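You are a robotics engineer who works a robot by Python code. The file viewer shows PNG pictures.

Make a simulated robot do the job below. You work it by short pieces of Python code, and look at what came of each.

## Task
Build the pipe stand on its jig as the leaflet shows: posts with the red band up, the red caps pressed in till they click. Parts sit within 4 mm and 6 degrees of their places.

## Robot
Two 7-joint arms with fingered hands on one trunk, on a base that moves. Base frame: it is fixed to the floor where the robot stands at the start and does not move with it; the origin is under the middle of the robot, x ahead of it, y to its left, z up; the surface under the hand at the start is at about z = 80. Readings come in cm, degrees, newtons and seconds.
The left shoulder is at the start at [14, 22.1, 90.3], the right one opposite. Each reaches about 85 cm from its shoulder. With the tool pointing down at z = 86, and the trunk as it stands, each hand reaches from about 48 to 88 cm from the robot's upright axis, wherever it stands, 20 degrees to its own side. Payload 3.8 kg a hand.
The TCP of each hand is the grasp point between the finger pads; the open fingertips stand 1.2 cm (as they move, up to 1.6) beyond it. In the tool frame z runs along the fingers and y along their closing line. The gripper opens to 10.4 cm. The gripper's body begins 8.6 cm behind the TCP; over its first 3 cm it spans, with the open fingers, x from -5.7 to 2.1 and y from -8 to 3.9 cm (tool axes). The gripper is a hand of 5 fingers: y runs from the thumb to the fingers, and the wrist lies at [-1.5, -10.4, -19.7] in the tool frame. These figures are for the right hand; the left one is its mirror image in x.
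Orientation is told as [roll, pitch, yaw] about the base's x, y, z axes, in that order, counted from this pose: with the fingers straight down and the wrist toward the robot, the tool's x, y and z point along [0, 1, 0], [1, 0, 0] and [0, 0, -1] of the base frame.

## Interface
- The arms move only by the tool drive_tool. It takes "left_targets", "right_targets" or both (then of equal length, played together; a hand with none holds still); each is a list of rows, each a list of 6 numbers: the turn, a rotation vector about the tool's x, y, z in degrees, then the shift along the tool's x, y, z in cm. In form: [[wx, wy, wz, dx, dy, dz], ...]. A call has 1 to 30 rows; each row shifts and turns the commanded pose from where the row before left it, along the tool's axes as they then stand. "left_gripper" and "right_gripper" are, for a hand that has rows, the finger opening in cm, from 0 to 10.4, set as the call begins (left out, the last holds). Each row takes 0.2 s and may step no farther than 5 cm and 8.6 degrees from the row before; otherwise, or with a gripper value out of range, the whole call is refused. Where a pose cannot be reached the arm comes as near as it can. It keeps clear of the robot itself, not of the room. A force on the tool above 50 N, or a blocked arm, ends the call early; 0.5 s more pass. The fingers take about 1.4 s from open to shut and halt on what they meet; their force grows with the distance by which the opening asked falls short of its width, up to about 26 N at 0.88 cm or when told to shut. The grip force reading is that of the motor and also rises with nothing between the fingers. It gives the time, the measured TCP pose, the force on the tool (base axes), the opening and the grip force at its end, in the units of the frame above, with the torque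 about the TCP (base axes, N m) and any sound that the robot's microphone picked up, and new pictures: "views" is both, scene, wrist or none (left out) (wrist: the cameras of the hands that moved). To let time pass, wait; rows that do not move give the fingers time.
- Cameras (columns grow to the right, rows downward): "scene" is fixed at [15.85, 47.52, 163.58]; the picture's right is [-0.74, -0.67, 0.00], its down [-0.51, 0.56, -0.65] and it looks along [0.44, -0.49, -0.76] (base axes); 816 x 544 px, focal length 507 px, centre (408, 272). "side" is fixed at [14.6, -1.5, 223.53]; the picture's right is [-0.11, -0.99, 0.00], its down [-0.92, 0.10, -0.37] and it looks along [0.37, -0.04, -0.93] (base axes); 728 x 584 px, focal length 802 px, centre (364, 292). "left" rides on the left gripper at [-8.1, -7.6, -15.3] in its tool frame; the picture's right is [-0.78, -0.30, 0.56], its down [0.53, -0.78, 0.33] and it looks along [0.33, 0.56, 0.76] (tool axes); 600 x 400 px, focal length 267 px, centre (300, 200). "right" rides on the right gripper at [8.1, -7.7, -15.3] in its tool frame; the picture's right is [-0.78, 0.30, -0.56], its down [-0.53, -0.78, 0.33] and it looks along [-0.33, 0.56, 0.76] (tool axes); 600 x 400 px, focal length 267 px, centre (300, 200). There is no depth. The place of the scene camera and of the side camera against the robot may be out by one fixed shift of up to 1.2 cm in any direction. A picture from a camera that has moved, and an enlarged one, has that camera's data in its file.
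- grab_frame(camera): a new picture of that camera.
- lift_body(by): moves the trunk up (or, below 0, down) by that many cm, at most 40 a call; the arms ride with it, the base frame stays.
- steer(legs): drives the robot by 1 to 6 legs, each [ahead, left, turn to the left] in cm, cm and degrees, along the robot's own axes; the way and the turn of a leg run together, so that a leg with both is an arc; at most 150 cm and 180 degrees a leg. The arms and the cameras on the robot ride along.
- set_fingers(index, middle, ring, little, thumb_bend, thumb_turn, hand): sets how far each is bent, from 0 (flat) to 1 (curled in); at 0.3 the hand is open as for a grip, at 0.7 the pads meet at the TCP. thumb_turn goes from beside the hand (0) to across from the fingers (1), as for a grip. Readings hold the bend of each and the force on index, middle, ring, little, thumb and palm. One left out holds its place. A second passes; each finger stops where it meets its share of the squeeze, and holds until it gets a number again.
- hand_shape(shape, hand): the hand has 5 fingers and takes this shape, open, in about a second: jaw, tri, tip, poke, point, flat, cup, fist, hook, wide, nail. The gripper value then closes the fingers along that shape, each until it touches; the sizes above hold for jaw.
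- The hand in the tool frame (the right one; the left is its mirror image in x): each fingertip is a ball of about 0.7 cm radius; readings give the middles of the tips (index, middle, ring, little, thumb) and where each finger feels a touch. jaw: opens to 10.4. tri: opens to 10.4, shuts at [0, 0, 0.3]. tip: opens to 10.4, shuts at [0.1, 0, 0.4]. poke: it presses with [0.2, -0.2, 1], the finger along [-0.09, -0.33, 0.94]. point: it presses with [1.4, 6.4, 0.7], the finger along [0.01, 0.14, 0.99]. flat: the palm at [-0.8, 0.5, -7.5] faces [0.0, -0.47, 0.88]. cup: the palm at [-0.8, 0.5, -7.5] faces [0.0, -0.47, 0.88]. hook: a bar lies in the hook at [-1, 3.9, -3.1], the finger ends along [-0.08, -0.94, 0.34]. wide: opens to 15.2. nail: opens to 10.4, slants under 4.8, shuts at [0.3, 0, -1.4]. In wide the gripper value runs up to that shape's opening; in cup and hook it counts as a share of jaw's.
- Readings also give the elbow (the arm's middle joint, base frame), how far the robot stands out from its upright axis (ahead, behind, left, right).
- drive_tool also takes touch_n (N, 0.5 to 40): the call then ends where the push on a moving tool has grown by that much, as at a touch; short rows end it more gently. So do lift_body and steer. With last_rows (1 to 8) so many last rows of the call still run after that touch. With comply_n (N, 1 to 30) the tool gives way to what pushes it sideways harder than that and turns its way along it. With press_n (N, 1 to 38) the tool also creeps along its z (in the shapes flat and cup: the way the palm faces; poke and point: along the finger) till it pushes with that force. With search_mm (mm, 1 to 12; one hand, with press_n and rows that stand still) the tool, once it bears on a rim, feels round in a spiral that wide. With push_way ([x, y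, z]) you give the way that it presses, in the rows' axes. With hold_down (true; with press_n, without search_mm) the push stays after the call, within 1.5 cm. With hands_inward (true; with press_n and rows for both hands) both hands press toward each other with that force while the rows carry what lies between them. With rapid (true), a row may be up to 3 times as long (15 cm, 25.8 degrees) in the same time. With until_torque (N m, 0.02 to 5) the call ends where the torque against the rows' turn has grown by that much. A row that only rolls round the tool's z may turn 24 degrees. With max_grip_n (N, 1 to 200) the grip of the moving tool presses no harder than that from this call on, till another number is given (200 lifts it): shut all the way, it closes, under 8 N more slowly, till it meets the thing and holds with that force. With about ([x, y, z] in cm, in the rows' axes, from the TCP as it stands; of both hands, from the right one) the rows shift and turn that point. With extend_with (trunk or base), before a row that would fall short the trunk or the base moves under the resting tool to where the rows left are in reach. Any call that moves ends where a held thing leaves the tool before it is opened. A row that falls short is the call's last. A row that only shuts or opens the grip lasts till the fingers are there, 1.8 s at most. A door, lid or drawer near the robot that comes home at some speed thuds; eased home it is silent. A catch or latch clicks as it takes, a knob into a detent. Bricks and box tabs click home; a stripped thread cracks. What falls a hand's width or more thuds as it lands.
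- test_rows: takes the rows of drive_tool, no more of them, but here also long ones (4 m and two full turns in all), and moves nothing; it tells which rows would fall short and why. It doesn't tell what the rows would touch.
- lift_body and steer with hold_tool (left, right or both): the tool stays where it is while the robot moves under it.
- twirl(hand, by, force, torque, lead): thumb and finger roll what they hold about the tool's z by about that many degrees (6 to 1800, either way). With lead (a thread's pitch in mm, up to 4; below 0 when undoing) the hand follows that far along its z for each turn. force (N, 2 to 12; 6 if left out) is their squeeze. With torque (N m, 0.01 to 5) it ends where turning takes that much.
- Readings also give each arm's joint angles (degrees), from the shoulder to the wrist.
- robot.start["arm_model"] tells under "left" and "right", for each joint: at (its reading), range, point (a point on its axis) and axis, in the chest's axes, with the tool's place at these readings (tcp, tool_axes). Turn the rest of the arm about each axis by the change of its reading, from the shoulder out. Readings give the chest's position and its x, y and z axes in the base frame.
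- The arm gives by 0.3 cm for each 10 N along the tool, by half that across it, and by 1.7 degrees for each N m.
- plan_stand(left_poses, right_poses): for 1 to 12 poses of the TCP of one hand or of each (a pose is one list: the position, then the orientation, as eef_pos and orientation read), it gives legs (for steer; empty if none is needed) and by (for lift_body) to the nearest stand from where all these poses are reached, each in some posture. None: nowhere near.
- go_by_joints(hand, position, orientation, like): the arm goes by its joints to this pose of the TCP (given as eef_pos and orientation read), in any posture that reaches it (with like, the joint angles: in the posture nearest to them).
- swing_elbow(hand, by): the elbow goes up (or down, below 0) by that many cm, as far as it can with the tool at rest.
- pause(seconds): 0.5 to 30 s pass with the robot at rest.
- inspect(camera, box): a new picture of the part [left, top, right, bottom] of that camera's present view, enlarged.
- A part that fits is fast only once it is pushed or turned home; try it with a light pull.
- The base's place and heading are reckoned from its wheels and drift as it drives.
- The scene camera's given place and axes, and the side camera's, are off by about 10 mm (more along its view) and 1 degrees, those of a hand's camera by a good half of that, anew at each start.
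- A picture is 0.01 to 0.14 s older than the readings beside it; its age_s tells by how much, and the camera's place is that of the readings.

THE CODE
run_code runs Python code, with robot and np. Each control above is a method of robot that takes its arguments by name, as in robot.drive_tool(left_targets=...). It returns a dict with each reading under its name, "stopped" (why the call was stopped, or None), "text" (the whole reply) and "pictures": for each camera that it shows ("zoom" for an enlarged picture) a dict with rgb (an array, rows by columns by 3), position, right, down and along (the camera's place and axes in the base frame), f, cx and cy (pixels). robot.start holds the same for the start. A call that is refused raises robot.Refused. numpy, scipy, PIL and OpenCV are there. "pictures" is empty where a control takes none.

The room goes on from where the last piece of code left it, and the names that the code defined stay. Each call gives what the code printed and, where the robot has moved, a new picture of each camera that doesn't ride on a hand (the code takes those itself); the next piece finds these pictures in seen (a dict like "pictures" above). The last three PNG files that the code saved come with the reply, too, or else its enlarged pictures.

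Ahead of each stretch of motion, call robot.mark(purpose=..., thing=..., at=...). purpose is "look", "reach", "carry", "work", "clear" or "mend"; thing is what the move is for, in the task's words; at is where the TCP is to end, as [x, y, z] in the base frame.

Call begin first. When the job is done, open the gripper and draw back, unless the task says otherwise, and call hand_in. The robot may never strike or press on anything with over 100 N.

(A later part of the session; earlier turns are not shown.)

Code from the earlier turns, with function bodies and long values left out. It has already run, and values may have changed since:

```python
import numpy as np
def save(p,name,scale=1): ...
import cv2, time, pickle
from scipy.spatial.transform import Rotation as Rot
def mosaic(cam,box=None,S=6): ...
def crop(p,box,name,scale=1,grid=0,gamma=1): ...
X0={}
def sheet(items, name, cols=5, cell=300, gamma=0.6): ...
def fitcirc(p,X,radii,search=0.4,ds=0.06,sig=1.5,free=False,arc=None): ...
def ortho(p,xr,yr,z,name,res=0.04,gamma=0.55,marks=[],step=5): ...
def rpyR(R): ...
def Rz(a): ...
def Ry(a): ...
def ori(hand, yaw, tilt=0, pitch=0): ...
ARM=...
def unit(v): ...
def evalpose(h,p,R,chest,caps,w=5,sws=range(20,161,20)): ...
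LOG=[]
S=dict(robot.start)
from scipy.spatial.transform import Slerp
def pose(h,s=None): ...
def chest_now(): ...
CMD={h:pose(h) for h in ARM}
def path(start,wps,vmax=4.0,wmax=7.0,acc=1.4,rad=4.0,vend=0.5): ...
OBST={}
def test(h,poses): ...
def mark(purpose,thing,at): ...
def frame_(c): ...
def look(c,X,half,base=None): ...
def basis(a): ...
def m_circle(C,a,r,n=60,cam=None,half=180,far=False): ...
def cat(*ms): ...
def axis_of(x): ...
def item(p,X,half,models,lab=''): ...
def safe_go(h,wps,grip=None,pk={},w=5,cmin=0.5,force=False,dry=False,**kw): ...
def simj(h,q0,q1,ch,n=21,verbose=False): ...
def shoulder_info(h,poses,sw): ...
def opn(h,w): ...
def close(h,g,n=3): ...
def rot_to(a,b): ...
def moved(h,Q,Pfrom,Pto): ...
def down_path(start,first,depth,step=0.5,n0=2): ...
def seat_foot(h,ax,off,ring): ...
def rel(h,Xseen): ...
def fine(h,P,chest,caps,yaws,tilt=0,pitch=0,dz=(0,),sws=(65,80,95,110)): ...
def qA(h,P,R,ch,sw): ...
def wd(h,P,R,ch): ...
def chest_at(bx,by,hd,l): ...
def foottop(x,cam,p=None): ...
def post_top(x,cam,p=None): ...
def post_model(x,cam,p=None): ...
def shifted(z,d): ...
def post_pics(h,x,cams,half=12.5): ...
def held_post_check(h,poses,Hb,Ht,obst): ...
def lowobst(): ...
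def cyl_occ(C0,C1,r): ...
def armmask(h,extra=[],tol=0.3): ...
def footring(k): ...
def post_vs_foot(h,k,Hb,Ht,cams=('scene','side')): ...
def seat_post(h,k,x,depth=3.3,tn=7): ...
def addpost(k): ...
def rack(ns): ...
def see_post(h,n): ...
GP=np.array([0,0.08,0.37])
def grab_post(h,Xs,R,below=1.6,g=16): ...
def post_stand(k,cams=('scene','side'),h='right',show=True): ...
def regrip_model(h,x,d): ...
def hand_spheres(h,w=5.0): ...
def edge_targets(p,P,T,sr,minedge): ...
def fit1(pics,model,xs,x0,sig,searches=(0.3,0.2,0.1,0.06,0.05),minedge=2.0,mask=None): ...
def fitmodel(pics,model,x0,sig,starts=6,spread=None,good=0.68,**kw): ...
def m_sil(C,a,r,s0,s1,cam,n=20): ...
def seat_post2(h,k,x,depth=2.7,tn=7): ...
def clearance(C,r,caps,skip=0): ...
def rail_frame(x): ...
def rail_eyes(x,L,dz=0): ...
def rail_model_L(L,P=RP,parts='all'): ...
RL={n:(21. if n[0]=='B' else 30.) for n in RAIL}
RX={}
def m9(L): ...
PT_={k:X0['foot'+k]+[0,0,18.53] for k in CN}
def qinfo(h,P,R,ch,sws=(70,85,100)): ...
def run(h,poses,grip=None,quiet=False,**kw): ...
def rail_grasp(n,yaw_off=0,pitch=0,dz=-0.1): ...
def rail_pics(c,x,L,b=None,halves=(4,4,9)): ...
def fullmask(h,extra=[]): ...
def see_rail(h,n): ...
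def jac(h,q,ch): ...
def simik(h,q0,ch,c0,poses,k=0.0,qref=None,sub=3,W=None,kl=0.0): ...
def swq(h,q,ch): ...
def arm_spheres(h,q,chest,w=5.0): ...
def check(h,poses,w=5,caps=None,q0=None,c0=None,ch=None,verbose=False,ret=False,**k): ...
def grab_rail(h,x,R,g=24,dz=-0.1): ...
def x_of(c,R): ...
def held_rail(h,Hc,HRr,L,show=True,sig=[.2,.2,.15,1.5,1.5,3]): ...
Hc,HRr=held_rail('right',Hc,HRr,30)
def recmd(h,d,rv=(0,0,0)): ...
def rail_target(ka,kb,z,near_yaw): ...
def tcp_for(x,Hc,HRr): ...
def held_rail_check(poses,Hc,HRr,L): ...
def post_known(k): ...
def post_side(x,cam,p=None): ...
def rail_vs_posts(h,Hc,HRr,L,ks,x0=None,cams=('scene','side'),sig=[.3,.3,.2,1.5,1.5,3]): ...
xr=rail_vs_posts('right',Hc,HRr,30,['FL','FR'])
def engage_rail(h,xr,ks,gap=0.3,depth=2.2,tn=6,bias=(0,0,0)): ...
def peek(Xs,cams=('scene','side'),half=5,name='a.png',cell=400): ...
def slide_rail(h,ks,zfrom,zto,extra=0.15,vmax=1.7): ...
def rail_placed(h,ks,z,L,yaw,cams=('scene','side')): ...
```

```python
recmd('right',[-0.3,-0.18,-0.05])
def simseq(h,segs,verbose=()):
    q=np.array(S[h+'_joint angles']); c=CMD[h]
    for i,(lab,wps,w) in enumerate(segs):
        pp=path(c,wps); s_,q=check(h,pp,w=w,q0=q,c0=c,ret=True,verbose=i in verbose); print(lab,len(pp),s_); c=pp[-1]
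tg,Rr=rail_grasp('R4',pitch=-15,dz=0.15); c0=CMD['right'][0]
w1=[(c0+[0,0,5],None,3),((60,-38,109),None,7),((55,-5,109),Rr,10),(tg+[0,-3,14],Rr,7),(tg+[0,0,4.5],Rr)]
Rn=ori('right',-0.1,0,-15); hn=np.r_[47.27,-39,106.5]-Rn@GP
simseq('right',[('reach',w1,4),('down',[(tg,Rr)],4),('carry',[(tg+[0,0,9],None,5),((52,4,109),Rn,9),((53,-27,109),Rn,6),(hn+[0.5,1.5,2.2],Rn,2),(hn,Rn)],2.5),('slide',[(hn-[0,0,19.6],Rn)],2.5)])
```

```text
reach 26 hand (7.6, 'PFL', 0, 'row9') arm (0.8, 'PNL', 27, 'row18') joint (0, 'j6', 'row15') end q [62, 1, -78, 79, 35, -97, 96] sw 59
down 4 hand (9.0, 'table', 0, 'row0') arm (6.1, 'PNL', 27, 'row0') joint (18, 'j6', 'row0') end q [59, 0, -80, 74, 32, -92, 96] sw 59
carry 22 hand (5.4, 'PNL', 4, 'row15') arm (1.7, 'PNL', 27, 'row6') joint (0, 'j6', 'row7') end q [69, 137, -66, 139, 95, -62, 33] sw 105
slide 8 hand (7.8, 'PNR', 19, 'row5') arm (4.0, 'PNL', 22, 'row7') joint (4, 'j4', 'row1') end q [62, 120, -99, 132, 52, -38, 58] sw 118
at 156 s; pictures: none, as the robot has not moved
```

```python
def metrics(h,pp,q0,c0,w,held=None,ch=None,skip0=0,skip1=0):
    ch=ch or chest_now(); Q=simik(h,q0,ch,c0,pp,sub=2); rng=ARM[h]['rng']; ah=aa=jm=hc=99; pen=0
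    for i,q in enumerate(Q):
        C,r=arm_spheres(h,q,ch,w); a=clearance(C[21:],r[21:],OBST)[0]; m=np.minimum(q-rng[:,0],rng[:,1]-q).min(); aa=min(aa,a); jm=min(jm,m)
        pen+=max(0,3.8-a)**2*0.6+max(0,5-m)**2*0.12+max(0,16-q[3])**2*0.1
        if skip0<=i<len(Q)-skip1:
            b=clearance(C[:21],r[:21],OBST,skip=21)[0]; ah=min(ah,b); pen+=max(0,2.5-b)**2
            if held: 
                c=held(pp[i]); hc=min(hc,c); pen+=max(0,2.0-c)**2*2
    return pen,(round(ah,1),round(aa,1),round(jm),round(hc,1)),Q[-1]
def optimize(h,build,x0,sig,w,held=None,n=120,q0=None,c0=None,after=None,seed=0,skip0=0,skip1=0,pk={},ch=None):
    q0=np.array(S[h+'_joint angles']) if q0 is None else q0; c0=c0 or CMD[h]; rng=np.random.default_rng(seed); sig=np.array(sig,float)
    def f(x):
        wps=build(x); pp=path(c0,wps,**pk); pen,m,q=metrics(h,pp,q0,c0,w,held,ch,skip0,skip1)
        P=np.array([c0[0]]+[p for p,R in pp]); Rs=Rot.from_matrix(np.array([c0[1]]+[R for p,R in pp]))
        ln=np.linalg.norm(np.diff(P,axis=0),axis=1).sum()+0.25*np.degrees((Rs[:-1].inv()*Rs[1:]).magnitude()).sum(); m2=None
        if after: p2,m2,q2=metrics(h,path(pp[-1],after),q,pp[-1],w,None,ch,99); pen+=p2
        return ln*0.1+pen,m,m2,q,ln
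    x=np.array(x0,float); b=f(x); b0=b; s=1.0
    for i in range(n):
        xn=x+rng.normal(size=len(x))*sig*s*(rng.random(len(x))<0.5); c=f(xn)
        if c[0]<b[0]: x,b=xn,c; s=min(s*1.3,1.5)
        else: s=max(s*0.95,0.25)
    print('from %.1f'%b0[0],[float(v) for v in b0[1]],'to %.1f'%b[0],[float(v) for v in b[1]],b[2] and [float(v) for v in b[2]],'len %.0f/%.0f'%(b[4],b0[4]),x.round(1),'q',b[3].round(),'sw %.0f'%swq(h,b[3],ch or chest_now()))
    return build(x),b[3]
t0=time.time()
def build(x): return [(c0+[0,0,5],None,3),(x[0:3],ori('right',x[3],0,x[4]),9),(x[5:8],ori('right',x[8],0,x[9]),12),(tg+[0,0,10],Rr,5),(tg+[0,0,4.5],Rr)]
w1,q1=optimize('right',build,[62,-36,109,0,0,58,0,108,10,-5],[3,3,2,10,5,4,5,3,10,5],4,after=[(tg,Rr)],n=150); print(time.time()-t0)
```

```text
from 25.5 [5.5, 0.8, 7.0, 99.0] to 9.3 [3.0, 3.7, 5.0, 99.0] [99.0, 6.0, 20.0, 99.0] len 93/96 [ 55.3 -21.3 109.5   5.7  -8.2  55.8   6.6 109.9   5.7 -10.1] q [ 64.   1. -80.  79.  38. -96.  98.] sw 63
21.190194129943848
at 156 s; pictures: none, as the robot has not moved
```

```python
mark('clear','white rail',c0+[0,0,5]); opn('right',3.9)
mark('reach','white rail',tg)
r=safe_go('right',w1,w=3.9)
if r: print(S['right_joint angles']); xr=see_rail('right','R4')
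```

```text
t158.5 right p [ 68.04 -39.16  86.92] rpy [ 0.4 -1.2 -0.8] err [-0.07 -0.04 -0.08] [ 0.18 -0.17 -0.18] F [0.3, -0.8, -0.1] w 3.94 g 0.1 ff [0.0, 0.0, 0.0, 0.1, 0.0, 0.1] sw 113 elb [32.24, -52.68, 123.76] lift -31.1
   > right joints allow a turn about the tool's z of: [170.0, -10.0]
25 hand (2.9, 'PFL', 5, 'row5') arm (3.7, 'PNL', 27, 'row18') joint (5, 'j6', 'row14') end q [64, 1, -81, 79, 38, -96, 98] sw 63 
   every row is in reach
t164.0 right p [43.21 21.1  87.68] rpy [ 0.  15.1  0.3] err [ 0.1   0.16 -0.17] [-0.    0.1  -0.32] F [-0.3, -0.3, 0.1] w 3.94 g 0.1 ff [0.1, 0.0, 0.1, 0.0, 0.0, 0.0] sw 69 elb [41.6, -13.51, 111.28] lift -31.1
   > right joints allow a turn about the tool's z of: [50.0, -150.0]
[67.7, 1.2, -84.7, 78.1, 42.5, -93.0, 100.3]
[43.17 20.84 82.84 90.59  0.01  0.03] [ 0.08 -0.1   0.02 -0.02  0.01  0.  ] {'inl': 0.53, 'n': 158, 'sd': array([0.01, 0.01, 0.03, 0.05, 0.05, 0.1 ])}
at 164 s; pictures: scene, side, a.png
```

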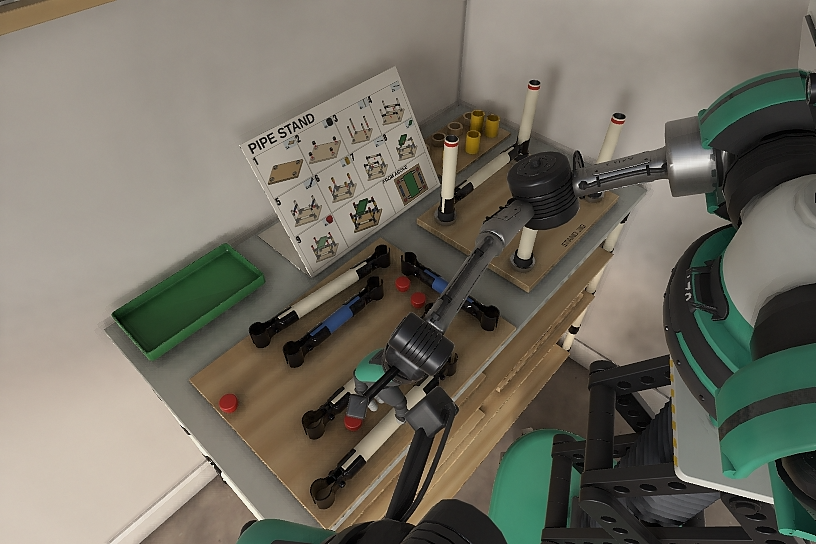

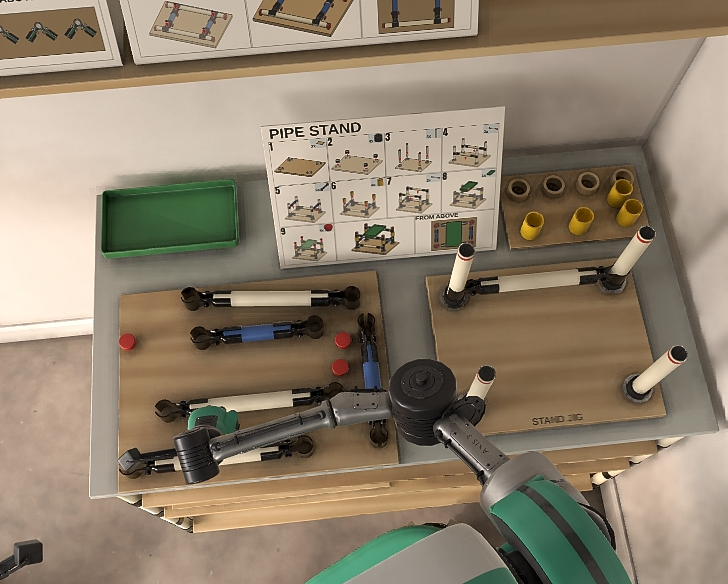

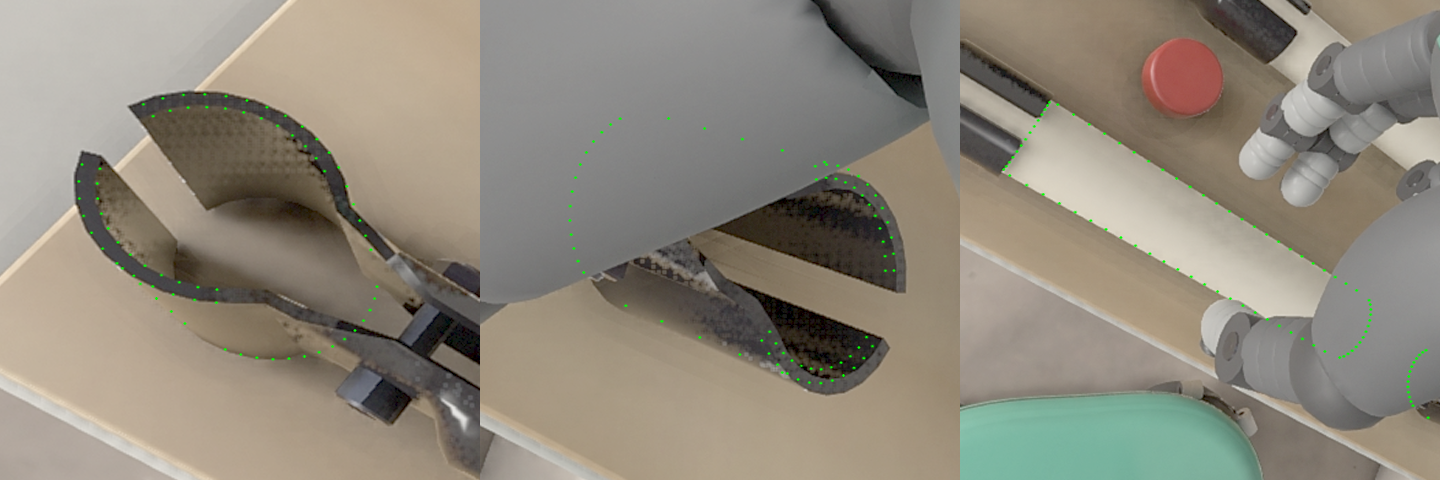

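```python
def grab_rail(h,x,g=24,dz=-0.1):
    p,Rm=pose(h); dyaw=((x[3]-90-rpyR(Rm)[2]+90)%180)-90; R=Rz(dyaw)@CMD[h][1]
    tg=rel(h,x[:3])+[0,0,dz]-R@GP; pp=path(CMD[h],[(tg-2.2*unit(R[:,2]+[0,0,-1]),R,1),(tg,R)]); print(dyaw,check(h,pp,w=4)); run(h,pp); close(h,g)
    p,Rm=pose(h); return Rm.T@(x[:3]-p),Rm.T@rail_frame(x)
Hc,HRr=grab_rail('right',xr,dz=0.05); print(Hc,S['right_fingertips'])
Hc,HRr=held_rail('right',Hc,HRr,30); print(Hc)
def rail_held_fn(Hc,HRr,L): return lambda pr: held_rail_check([pr],Hc,HRr,L)[0]
xt=rail_target('NL','NR',106.5,90); hp,R2=tcp_for(xt,Hc,HRr); c0=CMD['right'][0]
def build(x): return [(c0+[0,0,8],None,4),(x[0:3],Rz(x[3])@R2,9),(x[4:7],Rz(x[7])@R2,8),(hp+[0.5,1.5,2.4],R2,2),(hp,R2)]
w2,q2=optimize('right',build,[53,6,110,5,54,-24,109.5,0],[3,4,2,8,3,4,1,6],2.5,held=rail_held_fn(Hc,HRr,30),after=[(hp-[0,0,19.6],R2)],n=120,skip1=3,pk=dict(vmax=3.6))
```

```text
0.2942176099708149 hand (9.0, 'table', 0, 'row0') arm (5.9, 'PNL', 27, 'row2') joint (23, 'j6', 'row0') end q [64, 1, -87, 74, 40, -88, 100] sw 69
t165.2 right p [43.26 20.92 83.48] rpy [ 0.1 15.1  0.8] err [0.16 0.24 0.05] [ 0.1   0.1  -0.14] F [-0.7, 0.4, -0.3] w 3.94 g 0.2 ff [0.1, 0.0, 0.0, 0.0, 0.1, 0.0] sw 70 elb [41.25, -13.17, 110.37] lift -31.1
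   > right joints allow a turn about the tool's z of: [40.0, -140.0]
t167.7 right p [43.32 20.9  83.57] rpy [ 0.1 15.   0.6] err [0.22 0.22 0.14] [ 0.1   0.   -0.34] F [1.5, -0.1, 0.8] w 1.96 g 24.0 ff [12.2, 10.8, 0.0, 0.1, 21.9, 0.0] sw 70 elb [41.3, -13.22, 110.04] lift -31.1
   > right joints allow a turn about the tool's z of: [40.0, -140.0]
[-0.06  0.05  0.74] [[0.88, 1.78, 0.33], [-1.0, 1.76, 0.39], [-2.5, -0.56, -6.47], [-3.78, -0.6, -7.08], [-0.04, -1.8, 0.29]]
held [43.1  20.84 82.88 90.45 -0.27  0.27] [-0.08  0.    0.04 -0.14 -0.28  0.24] {'inl': 0.72, 'n': 143, 'sd': array([0.02, 0.01, 0.08, 0.11, 0.34, 0.37])}
[-0.06 -0.04  0.73]
from 8.1 [6.1, 4.6, 6.0, 3.0] to 7.6 [5.5, 3.6, 6.0, 3.0] [99.0, 3.8, 5.0, 99.0] len 76/81 [ 51.9   2.8 107.6   1.2  50.2 -29.1 110.2   1.4] q [ 78. 134. -70. 138.  92. -69.  33.] sw 98
at 168 s; pictures: scene, side, a.png
```

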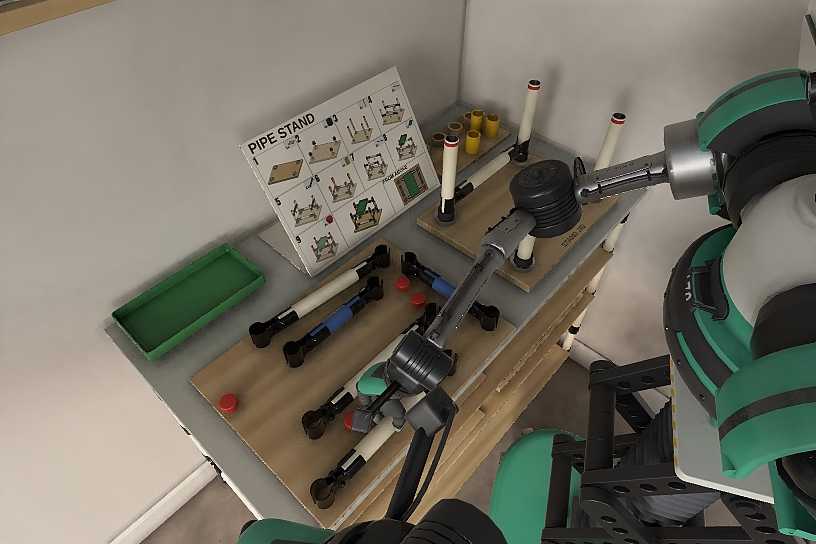

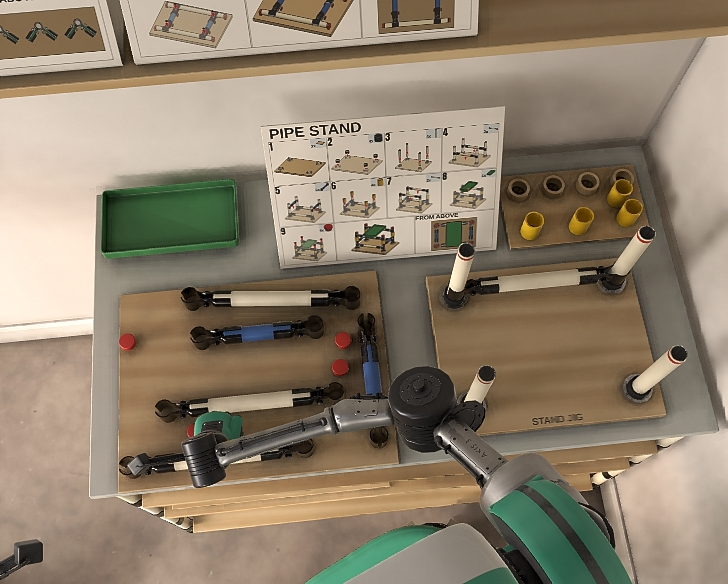

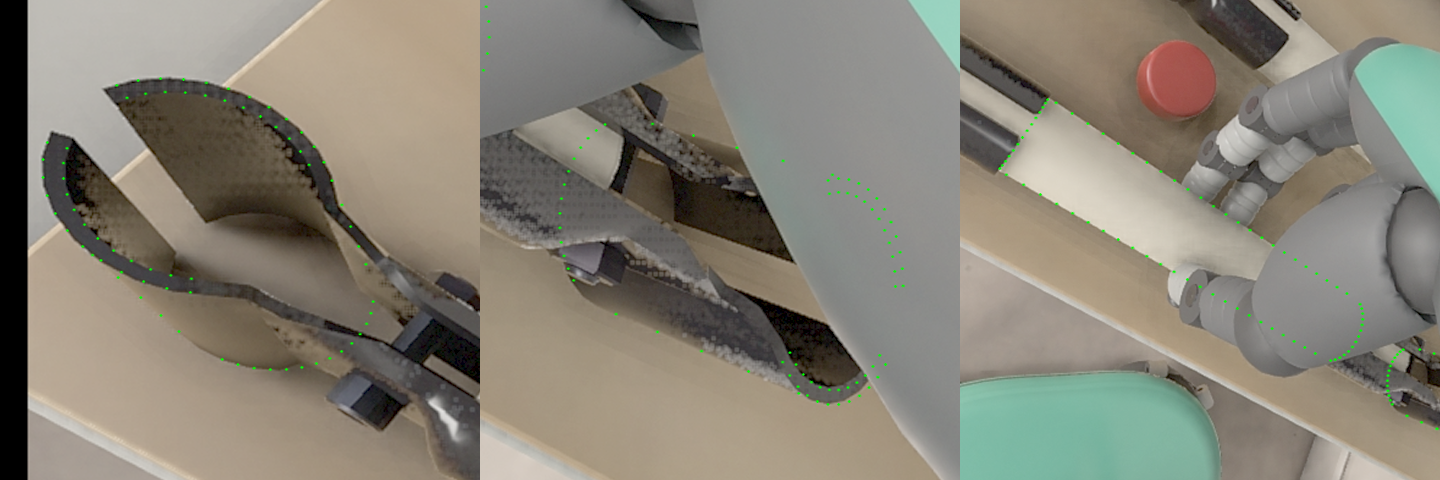

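```python
mark('carry','white rail',hp)
for k in ['NL','NR']:
    x1,i1=post_stand(k); 
r=safe_go('right',w2,pk=dict(vmax=3.6),w=2.5)
if r: print(S['right_joint angles']); xr=rail_vs_posts('right',Hc,HRr,30,['NL','NR'])
```

```text
NL top [ 47.29 -23.95 103.36] off [-0.01  0.02 18.47] 0.65
NR top [ 47.25 -54.03 103.45] off [ 0.06 -0.02 18.56] 0.66
24 hand (5.5, 'PNL', 4, 'row17') arm (3.6, 'PNL', 27, 'row5') joint (5, 'j4', 'row18') end q [78, 134, -70, 138, 92, -69, 33] sw 97 
   every row is in reach
t170.5 right p [ 51.1    2.36 106.15] rpy [ 0.7 14.5  1.4] err [0. 0. 0.] [0. 0. 0.] F [-0.6, -0.4, 0.1] w 0.03 g 1.8 ff [0.1, 0.0, 0.0, 0.0, 0.0, 0.1] sw 79 elb [47.7, -32.08, 120.42] lift -31.0
   STOPPED: stopped in row 12 (right hand): the held thing left the tool; the commanded pose is now the measured one
   > right joints allow a turn about the tool's z of: [120.0, -230.0]
   > stopped in row 12 (right hand): the held thing left the tool; the commanded pose is now the measured one
[84.2, 40.9, -73.1, 115.2, 65.2, -103.6, 91.7]
rail [ 50.9    2.2  105.48  91.38  -0.03   1.22   0.06   0.02   0.01] {'inl': 0.44, 'n': 406, 'sd': array([0.06, 0.15, 0.1 , 0.43, 0.63, 1.13, 0.07, 0.12, 0.09])}
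  eye bottom - top of NL [ 3.93 11.14  0.08]
  eye bottom - top of NR [ 3.97 41.24  0.05]
at 170 s; pictures: scene, side, a.png
```

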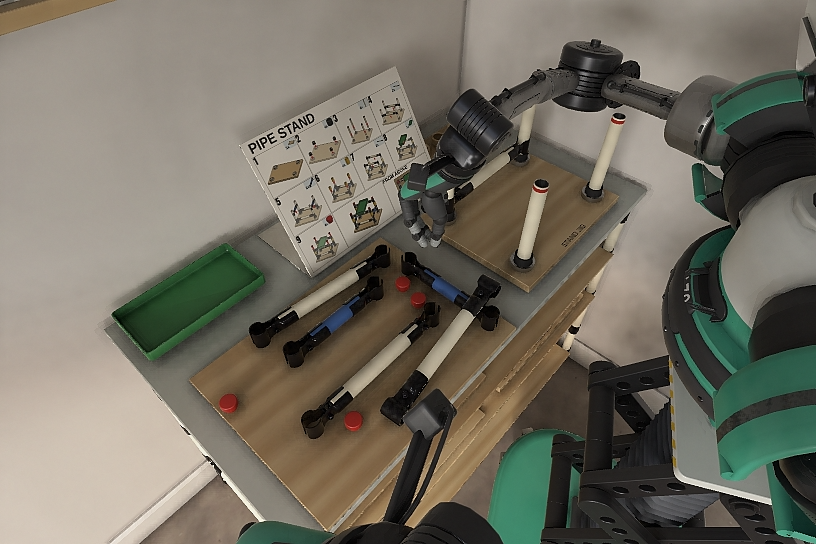

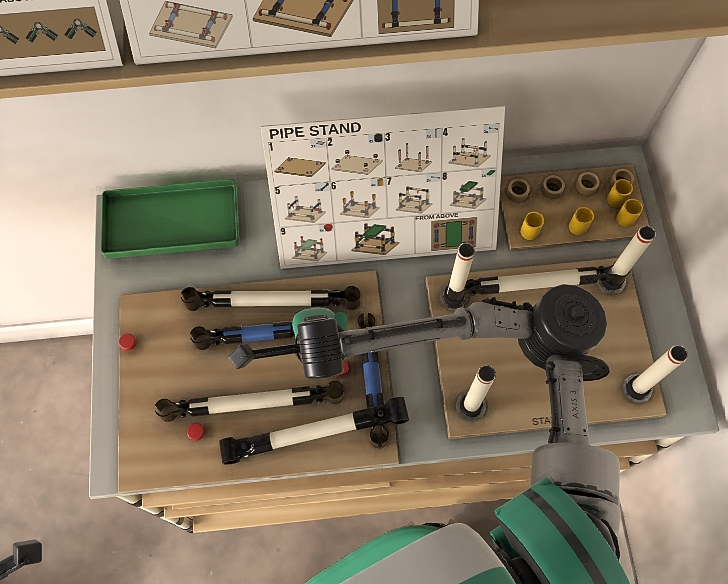

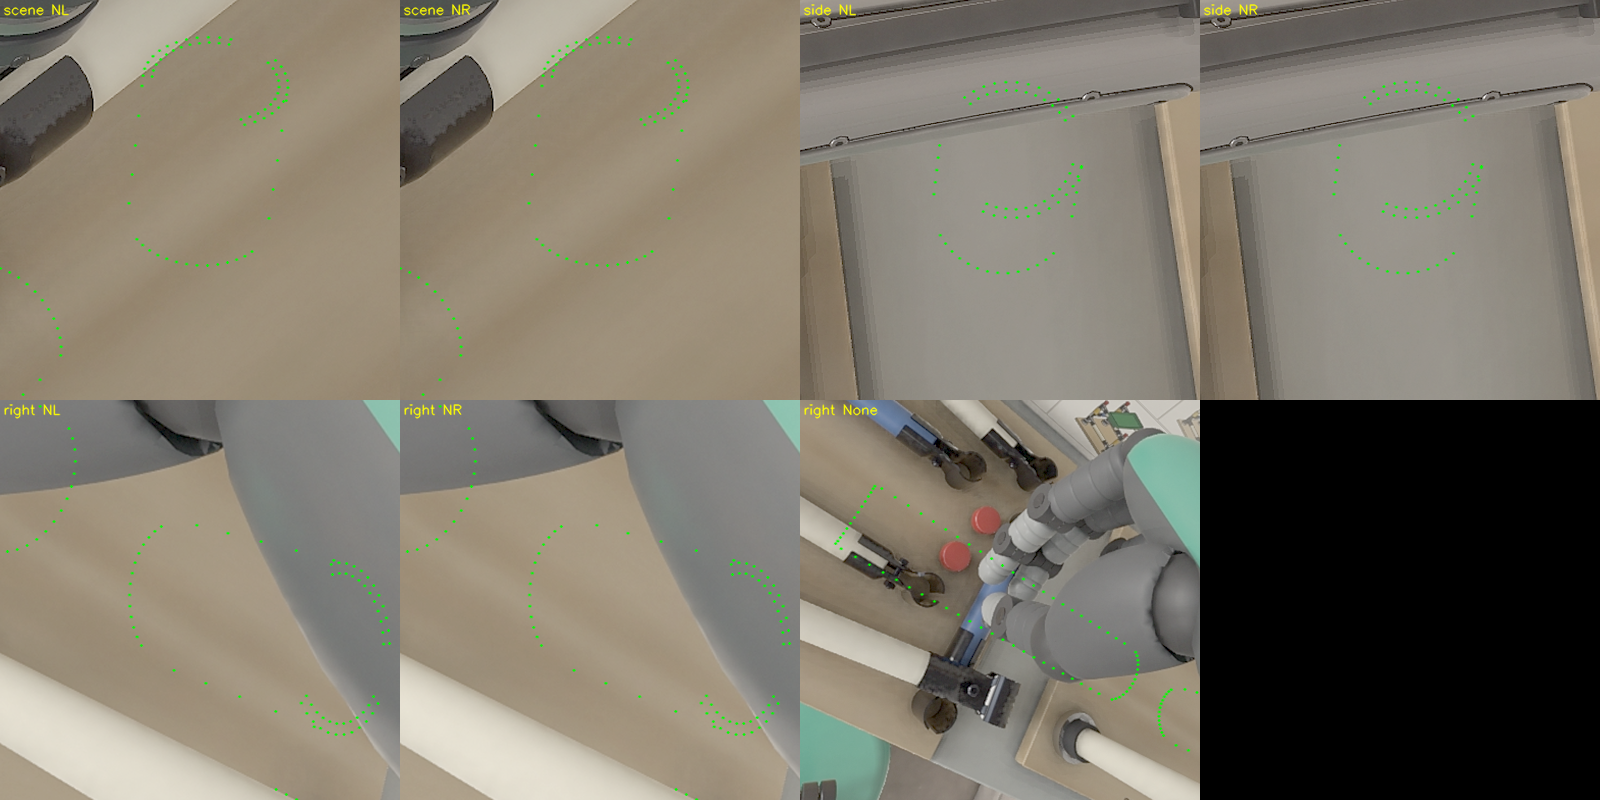

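```python
print(LOG[-1]['text'][-500:])
Msc=mosaic('scene',[290,235,530,450]); Msd=mosaic('side',[150,300,430,490])
ortho(Msd,[37,68],[-15,33],83.5,'a.png',res=0.035); crop(Msc,[0,0,1440,1290],'b.png',1,gamma=0.6)
b=frame_('right'); save(b,'c.png',2)
```

```text
, 40.9, -73.1, 115.2, 65.2, -103.6, 91.7]
right_elbow: [47.7, -32.08, 120.42]
right joints allow a turn about the tool's z of: [120.0, -230.0]
trunk travel left (down, up): [-31.0, 14.7]
robot x, y, heading: [7.07, -7.44, 24.9]
stands out: [50.2, 35.7, 58.0, 45.7]
chest position: [5.85, -7.95, 123.82]
chest axes: [[0.9048, 0.4217, -0.0591], [-0.4225, 0.9064, -0.0014], [0.053, 0.0263, 0.9982]]
stopped in row 12 (right hand): the held thing left the tool; the commanded pose is now the measured one
at 170 s; pictures: a.png, b.png, c.png
```

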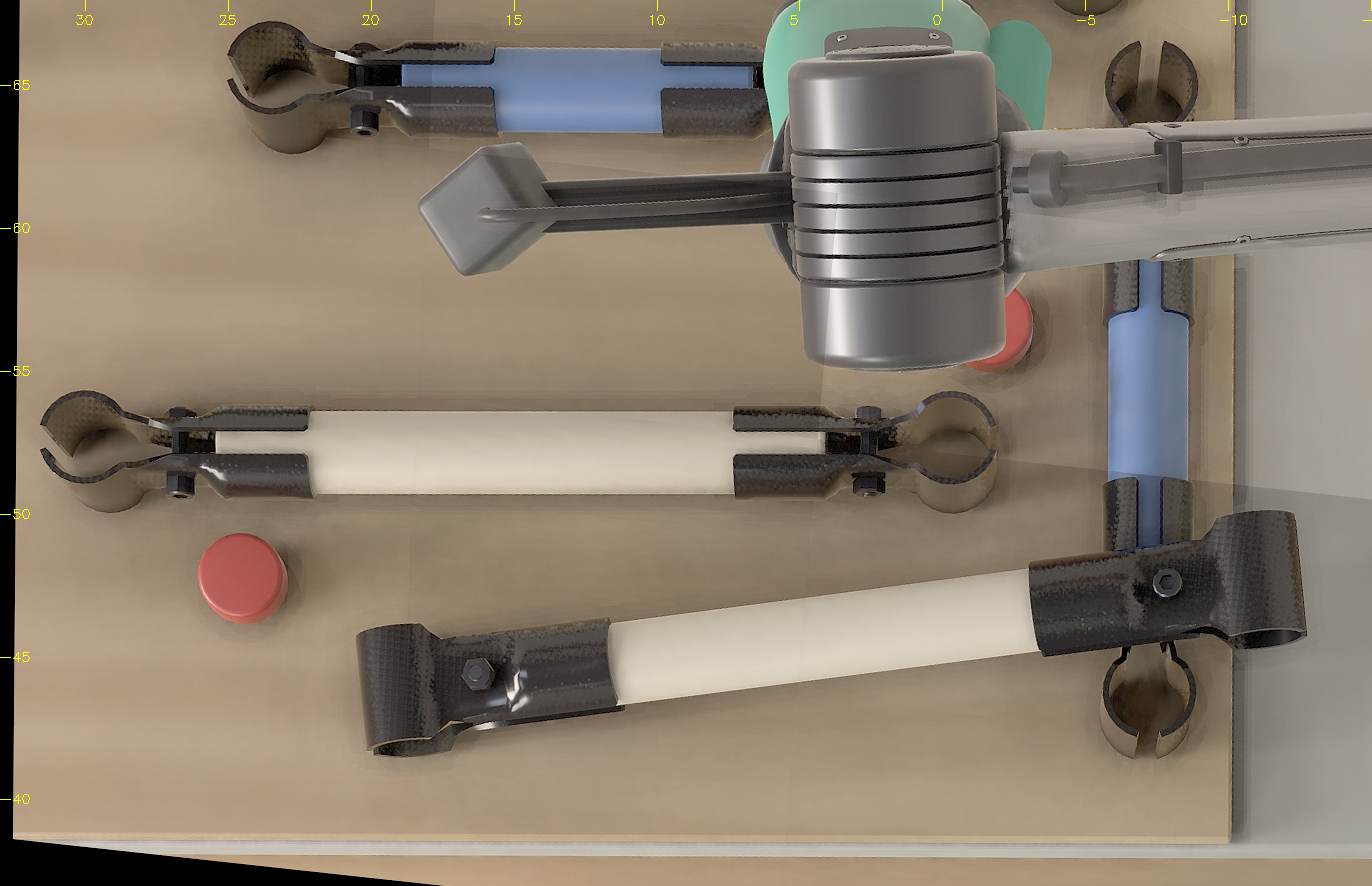

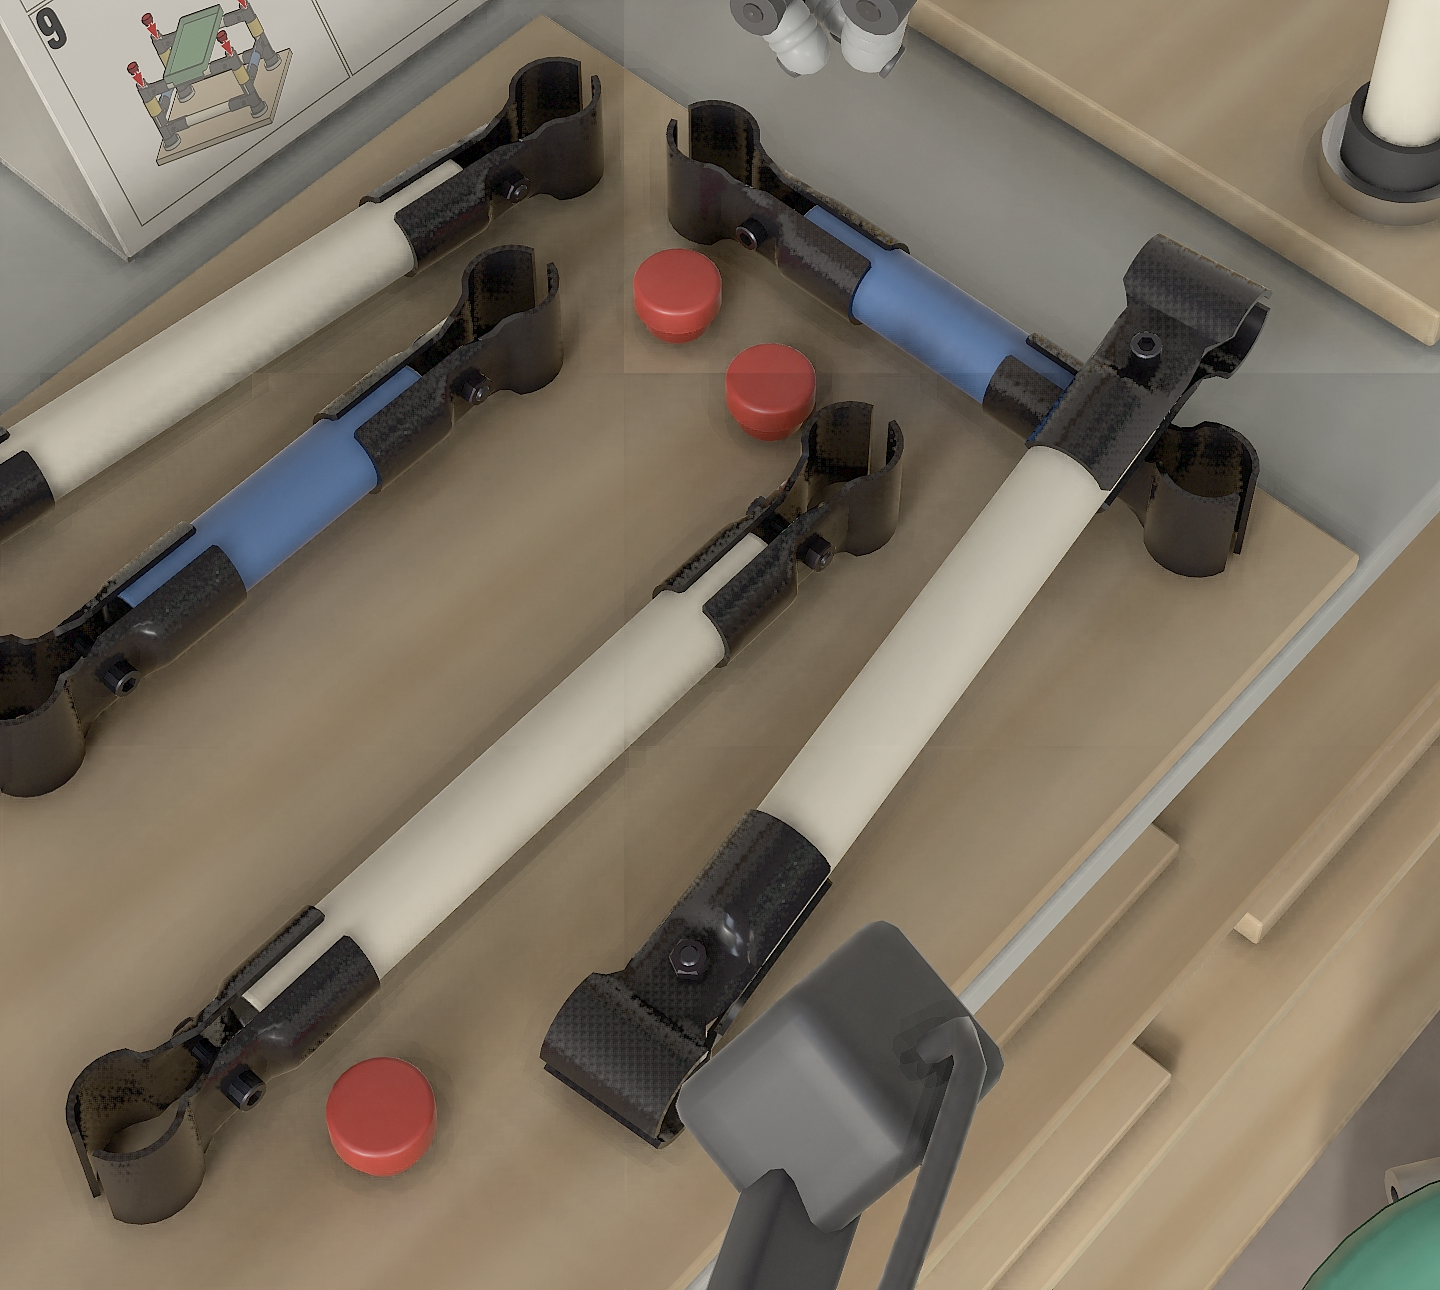

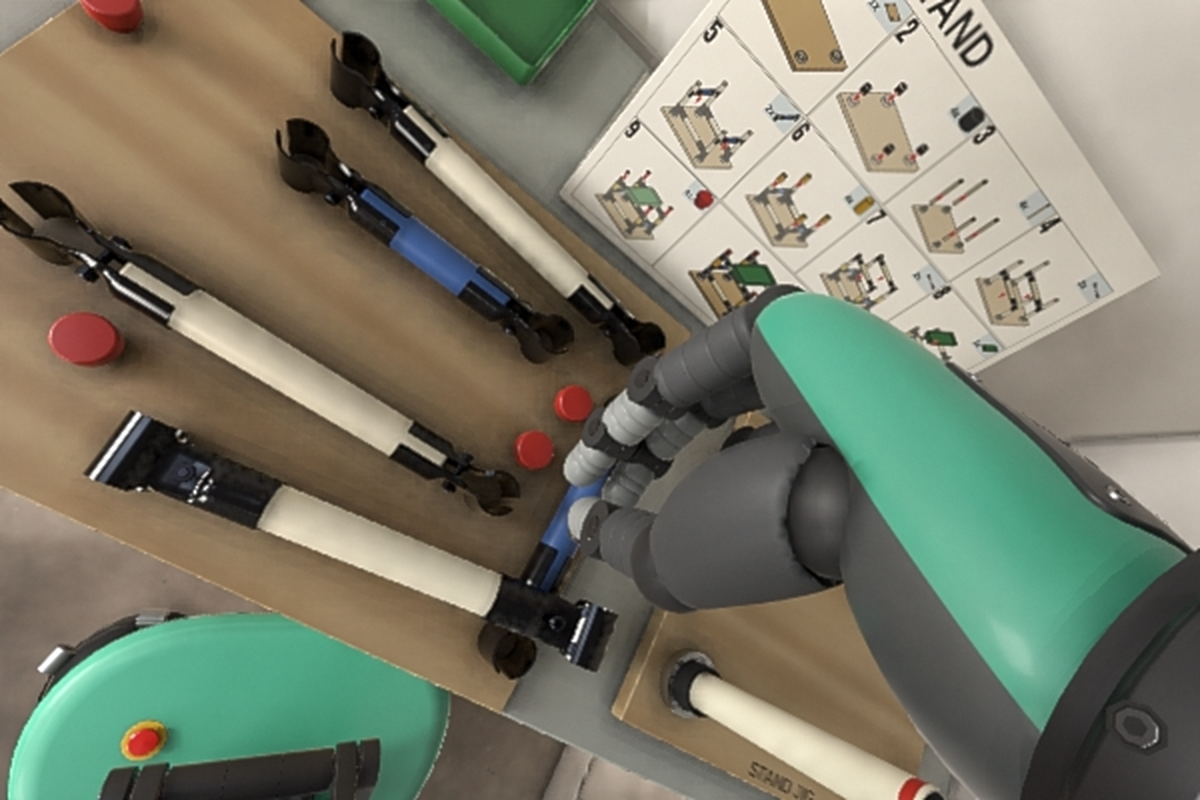

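```python
x0=np.r_[45.1,3.9,84.2,96.5,-7,-90]
x,inf=fitmodel([Msc,Msd],rail_model_L(30),x0,[.4,.4,.4,1.5,1.5,6],searches=(0.8,0.5,0.3,0.15,0.08),starts=6); print(x,inf); XF=x; print(rail_frame(x))
its=[item(p,e,4,[(rail_model_L(30),x)]) for p in(Msc,Msd) for e in rail_eyes(x,30)+[x[:3]+[0,7,-0.8]]]; sheet(its,'a.png',cols=3,cell=450,gamma=0.5)
for n in ['R3','B2']:
    x,inf=fitmodel([Msc,Msd],rail_model_L(RL[n]),RX[n],[.2,.2,.05,.5,.05,.3],starts=2); print(n,x-RX[n],inf['inl']); RX[n]=x
for n in ['c1','c2','c4']: print(n,fitcirc(Msc,X0[n],[1.48],search=0.3,ds=0)['C']-X0[n])
def fallen_grasp(flip,pitch):
    F=Rz(XF[3])@Ry(-XF[4])@Rz(-90); R=F@ori('right',180 if flip else 0,0,pitch); return XF[:3]-R@np.array([0,0.08,0.2]),R
ch=chest_now()
for flip,pt in [(0,25),(0,35),(0,45),(1,-45),(1,-60)]:
    P,R=fallen_grasp(flip,pt); print(flip,pt,'wrist',P+R@ARM['right']['Wt'],[(e[0],round(e[1],1),e[2],e[5].round().astype(int).tolist()) for e in evalpose('right',P,R,ch,OBST,sws=(70,100,120))])
    if not flip: print('   ',test('right',path(CMD['right'],[(P-8*R[:,2]+[0,0,3],R),(P,R)]))[:300])
```

```text
[ 45.5    4.1   84.52  95.68  -7.56 -90.49] {'inl': 0.66, 'n': 440, 'sd': array([0.01, 0.01, 0.02, 0.03, 0.09, 0.23])}
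[[-0.1   0.02 -0.99]
 [ 0.99 -0.13 -0.1 ]
 [-0.13 -0.99 -0.01]]
R3 [ 0.19  0.01  0.01  0.16 -0.    0.06] 0.73
B2 [-0.01 -0.02  0.    0.02  0.01  0.1 ] 0.74
c1 [-0.    0.01  0.  ]
c2 [-0.01  0.01  0.  ]
c4 [0.02 0.02 0.  ]
0 25 wrist [27.6   2.62 98.22] [(70, np.float64(-0.9), 'PNL', [57, 24, -104, 112, -8, -110, 107]), (100, np.float64(4.7), 'PNL', [81, 13, -127, 112, 19, -108, 131]), (120, np.float64(6.2), 'table', [94, 1, -138, 112, 35, -101, 146])]
    every row is in reach
0 35 wrist [25.56  1.98 94.92] [(120, np.float64(4.5), 'table', [90, -4, -142, 109, 31, -110, 149])]
    every row is in reach
0 45 wrist [24.13  1.36 91.31] []
    right hand would fall short: row 12, 13 (row 12: joint 2, 3, 6 at its end (1 is at the shoulder); short by 2.9 cm and 0.0 degrees; another posture of the arm reaches the last pose; with extend_with the robot looks for a place from which the rows are in reach)
1 -45 wrist [ 38.45   7.74 105.67] [(70, np.float64(-1.5), 'PNL', [61, 24, -86, 103, 52, -96, -82]), (100, np.float64(2.4), 'table', [87, 19, -113, 103, 72, -76, -72]), (120, np.float64(2.4), 'table', [101, 11, -129, 103, 84, -62, -68])]
1 -60 wrist [ 33.16   6.89 103.24] [(70, np.float64(-1.5), 'PNL', [60, 22, -93, 108, 35, -98, -75]), (100, np.float64(0.8), 'table', [85, 15, -118, 108, 55, -82, -59]), (120, np.float64(0.8), 'table', [99, 6, -131, 108, 66, -69, -51])]
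at 170 s; pictures: scene, side, a.png
```

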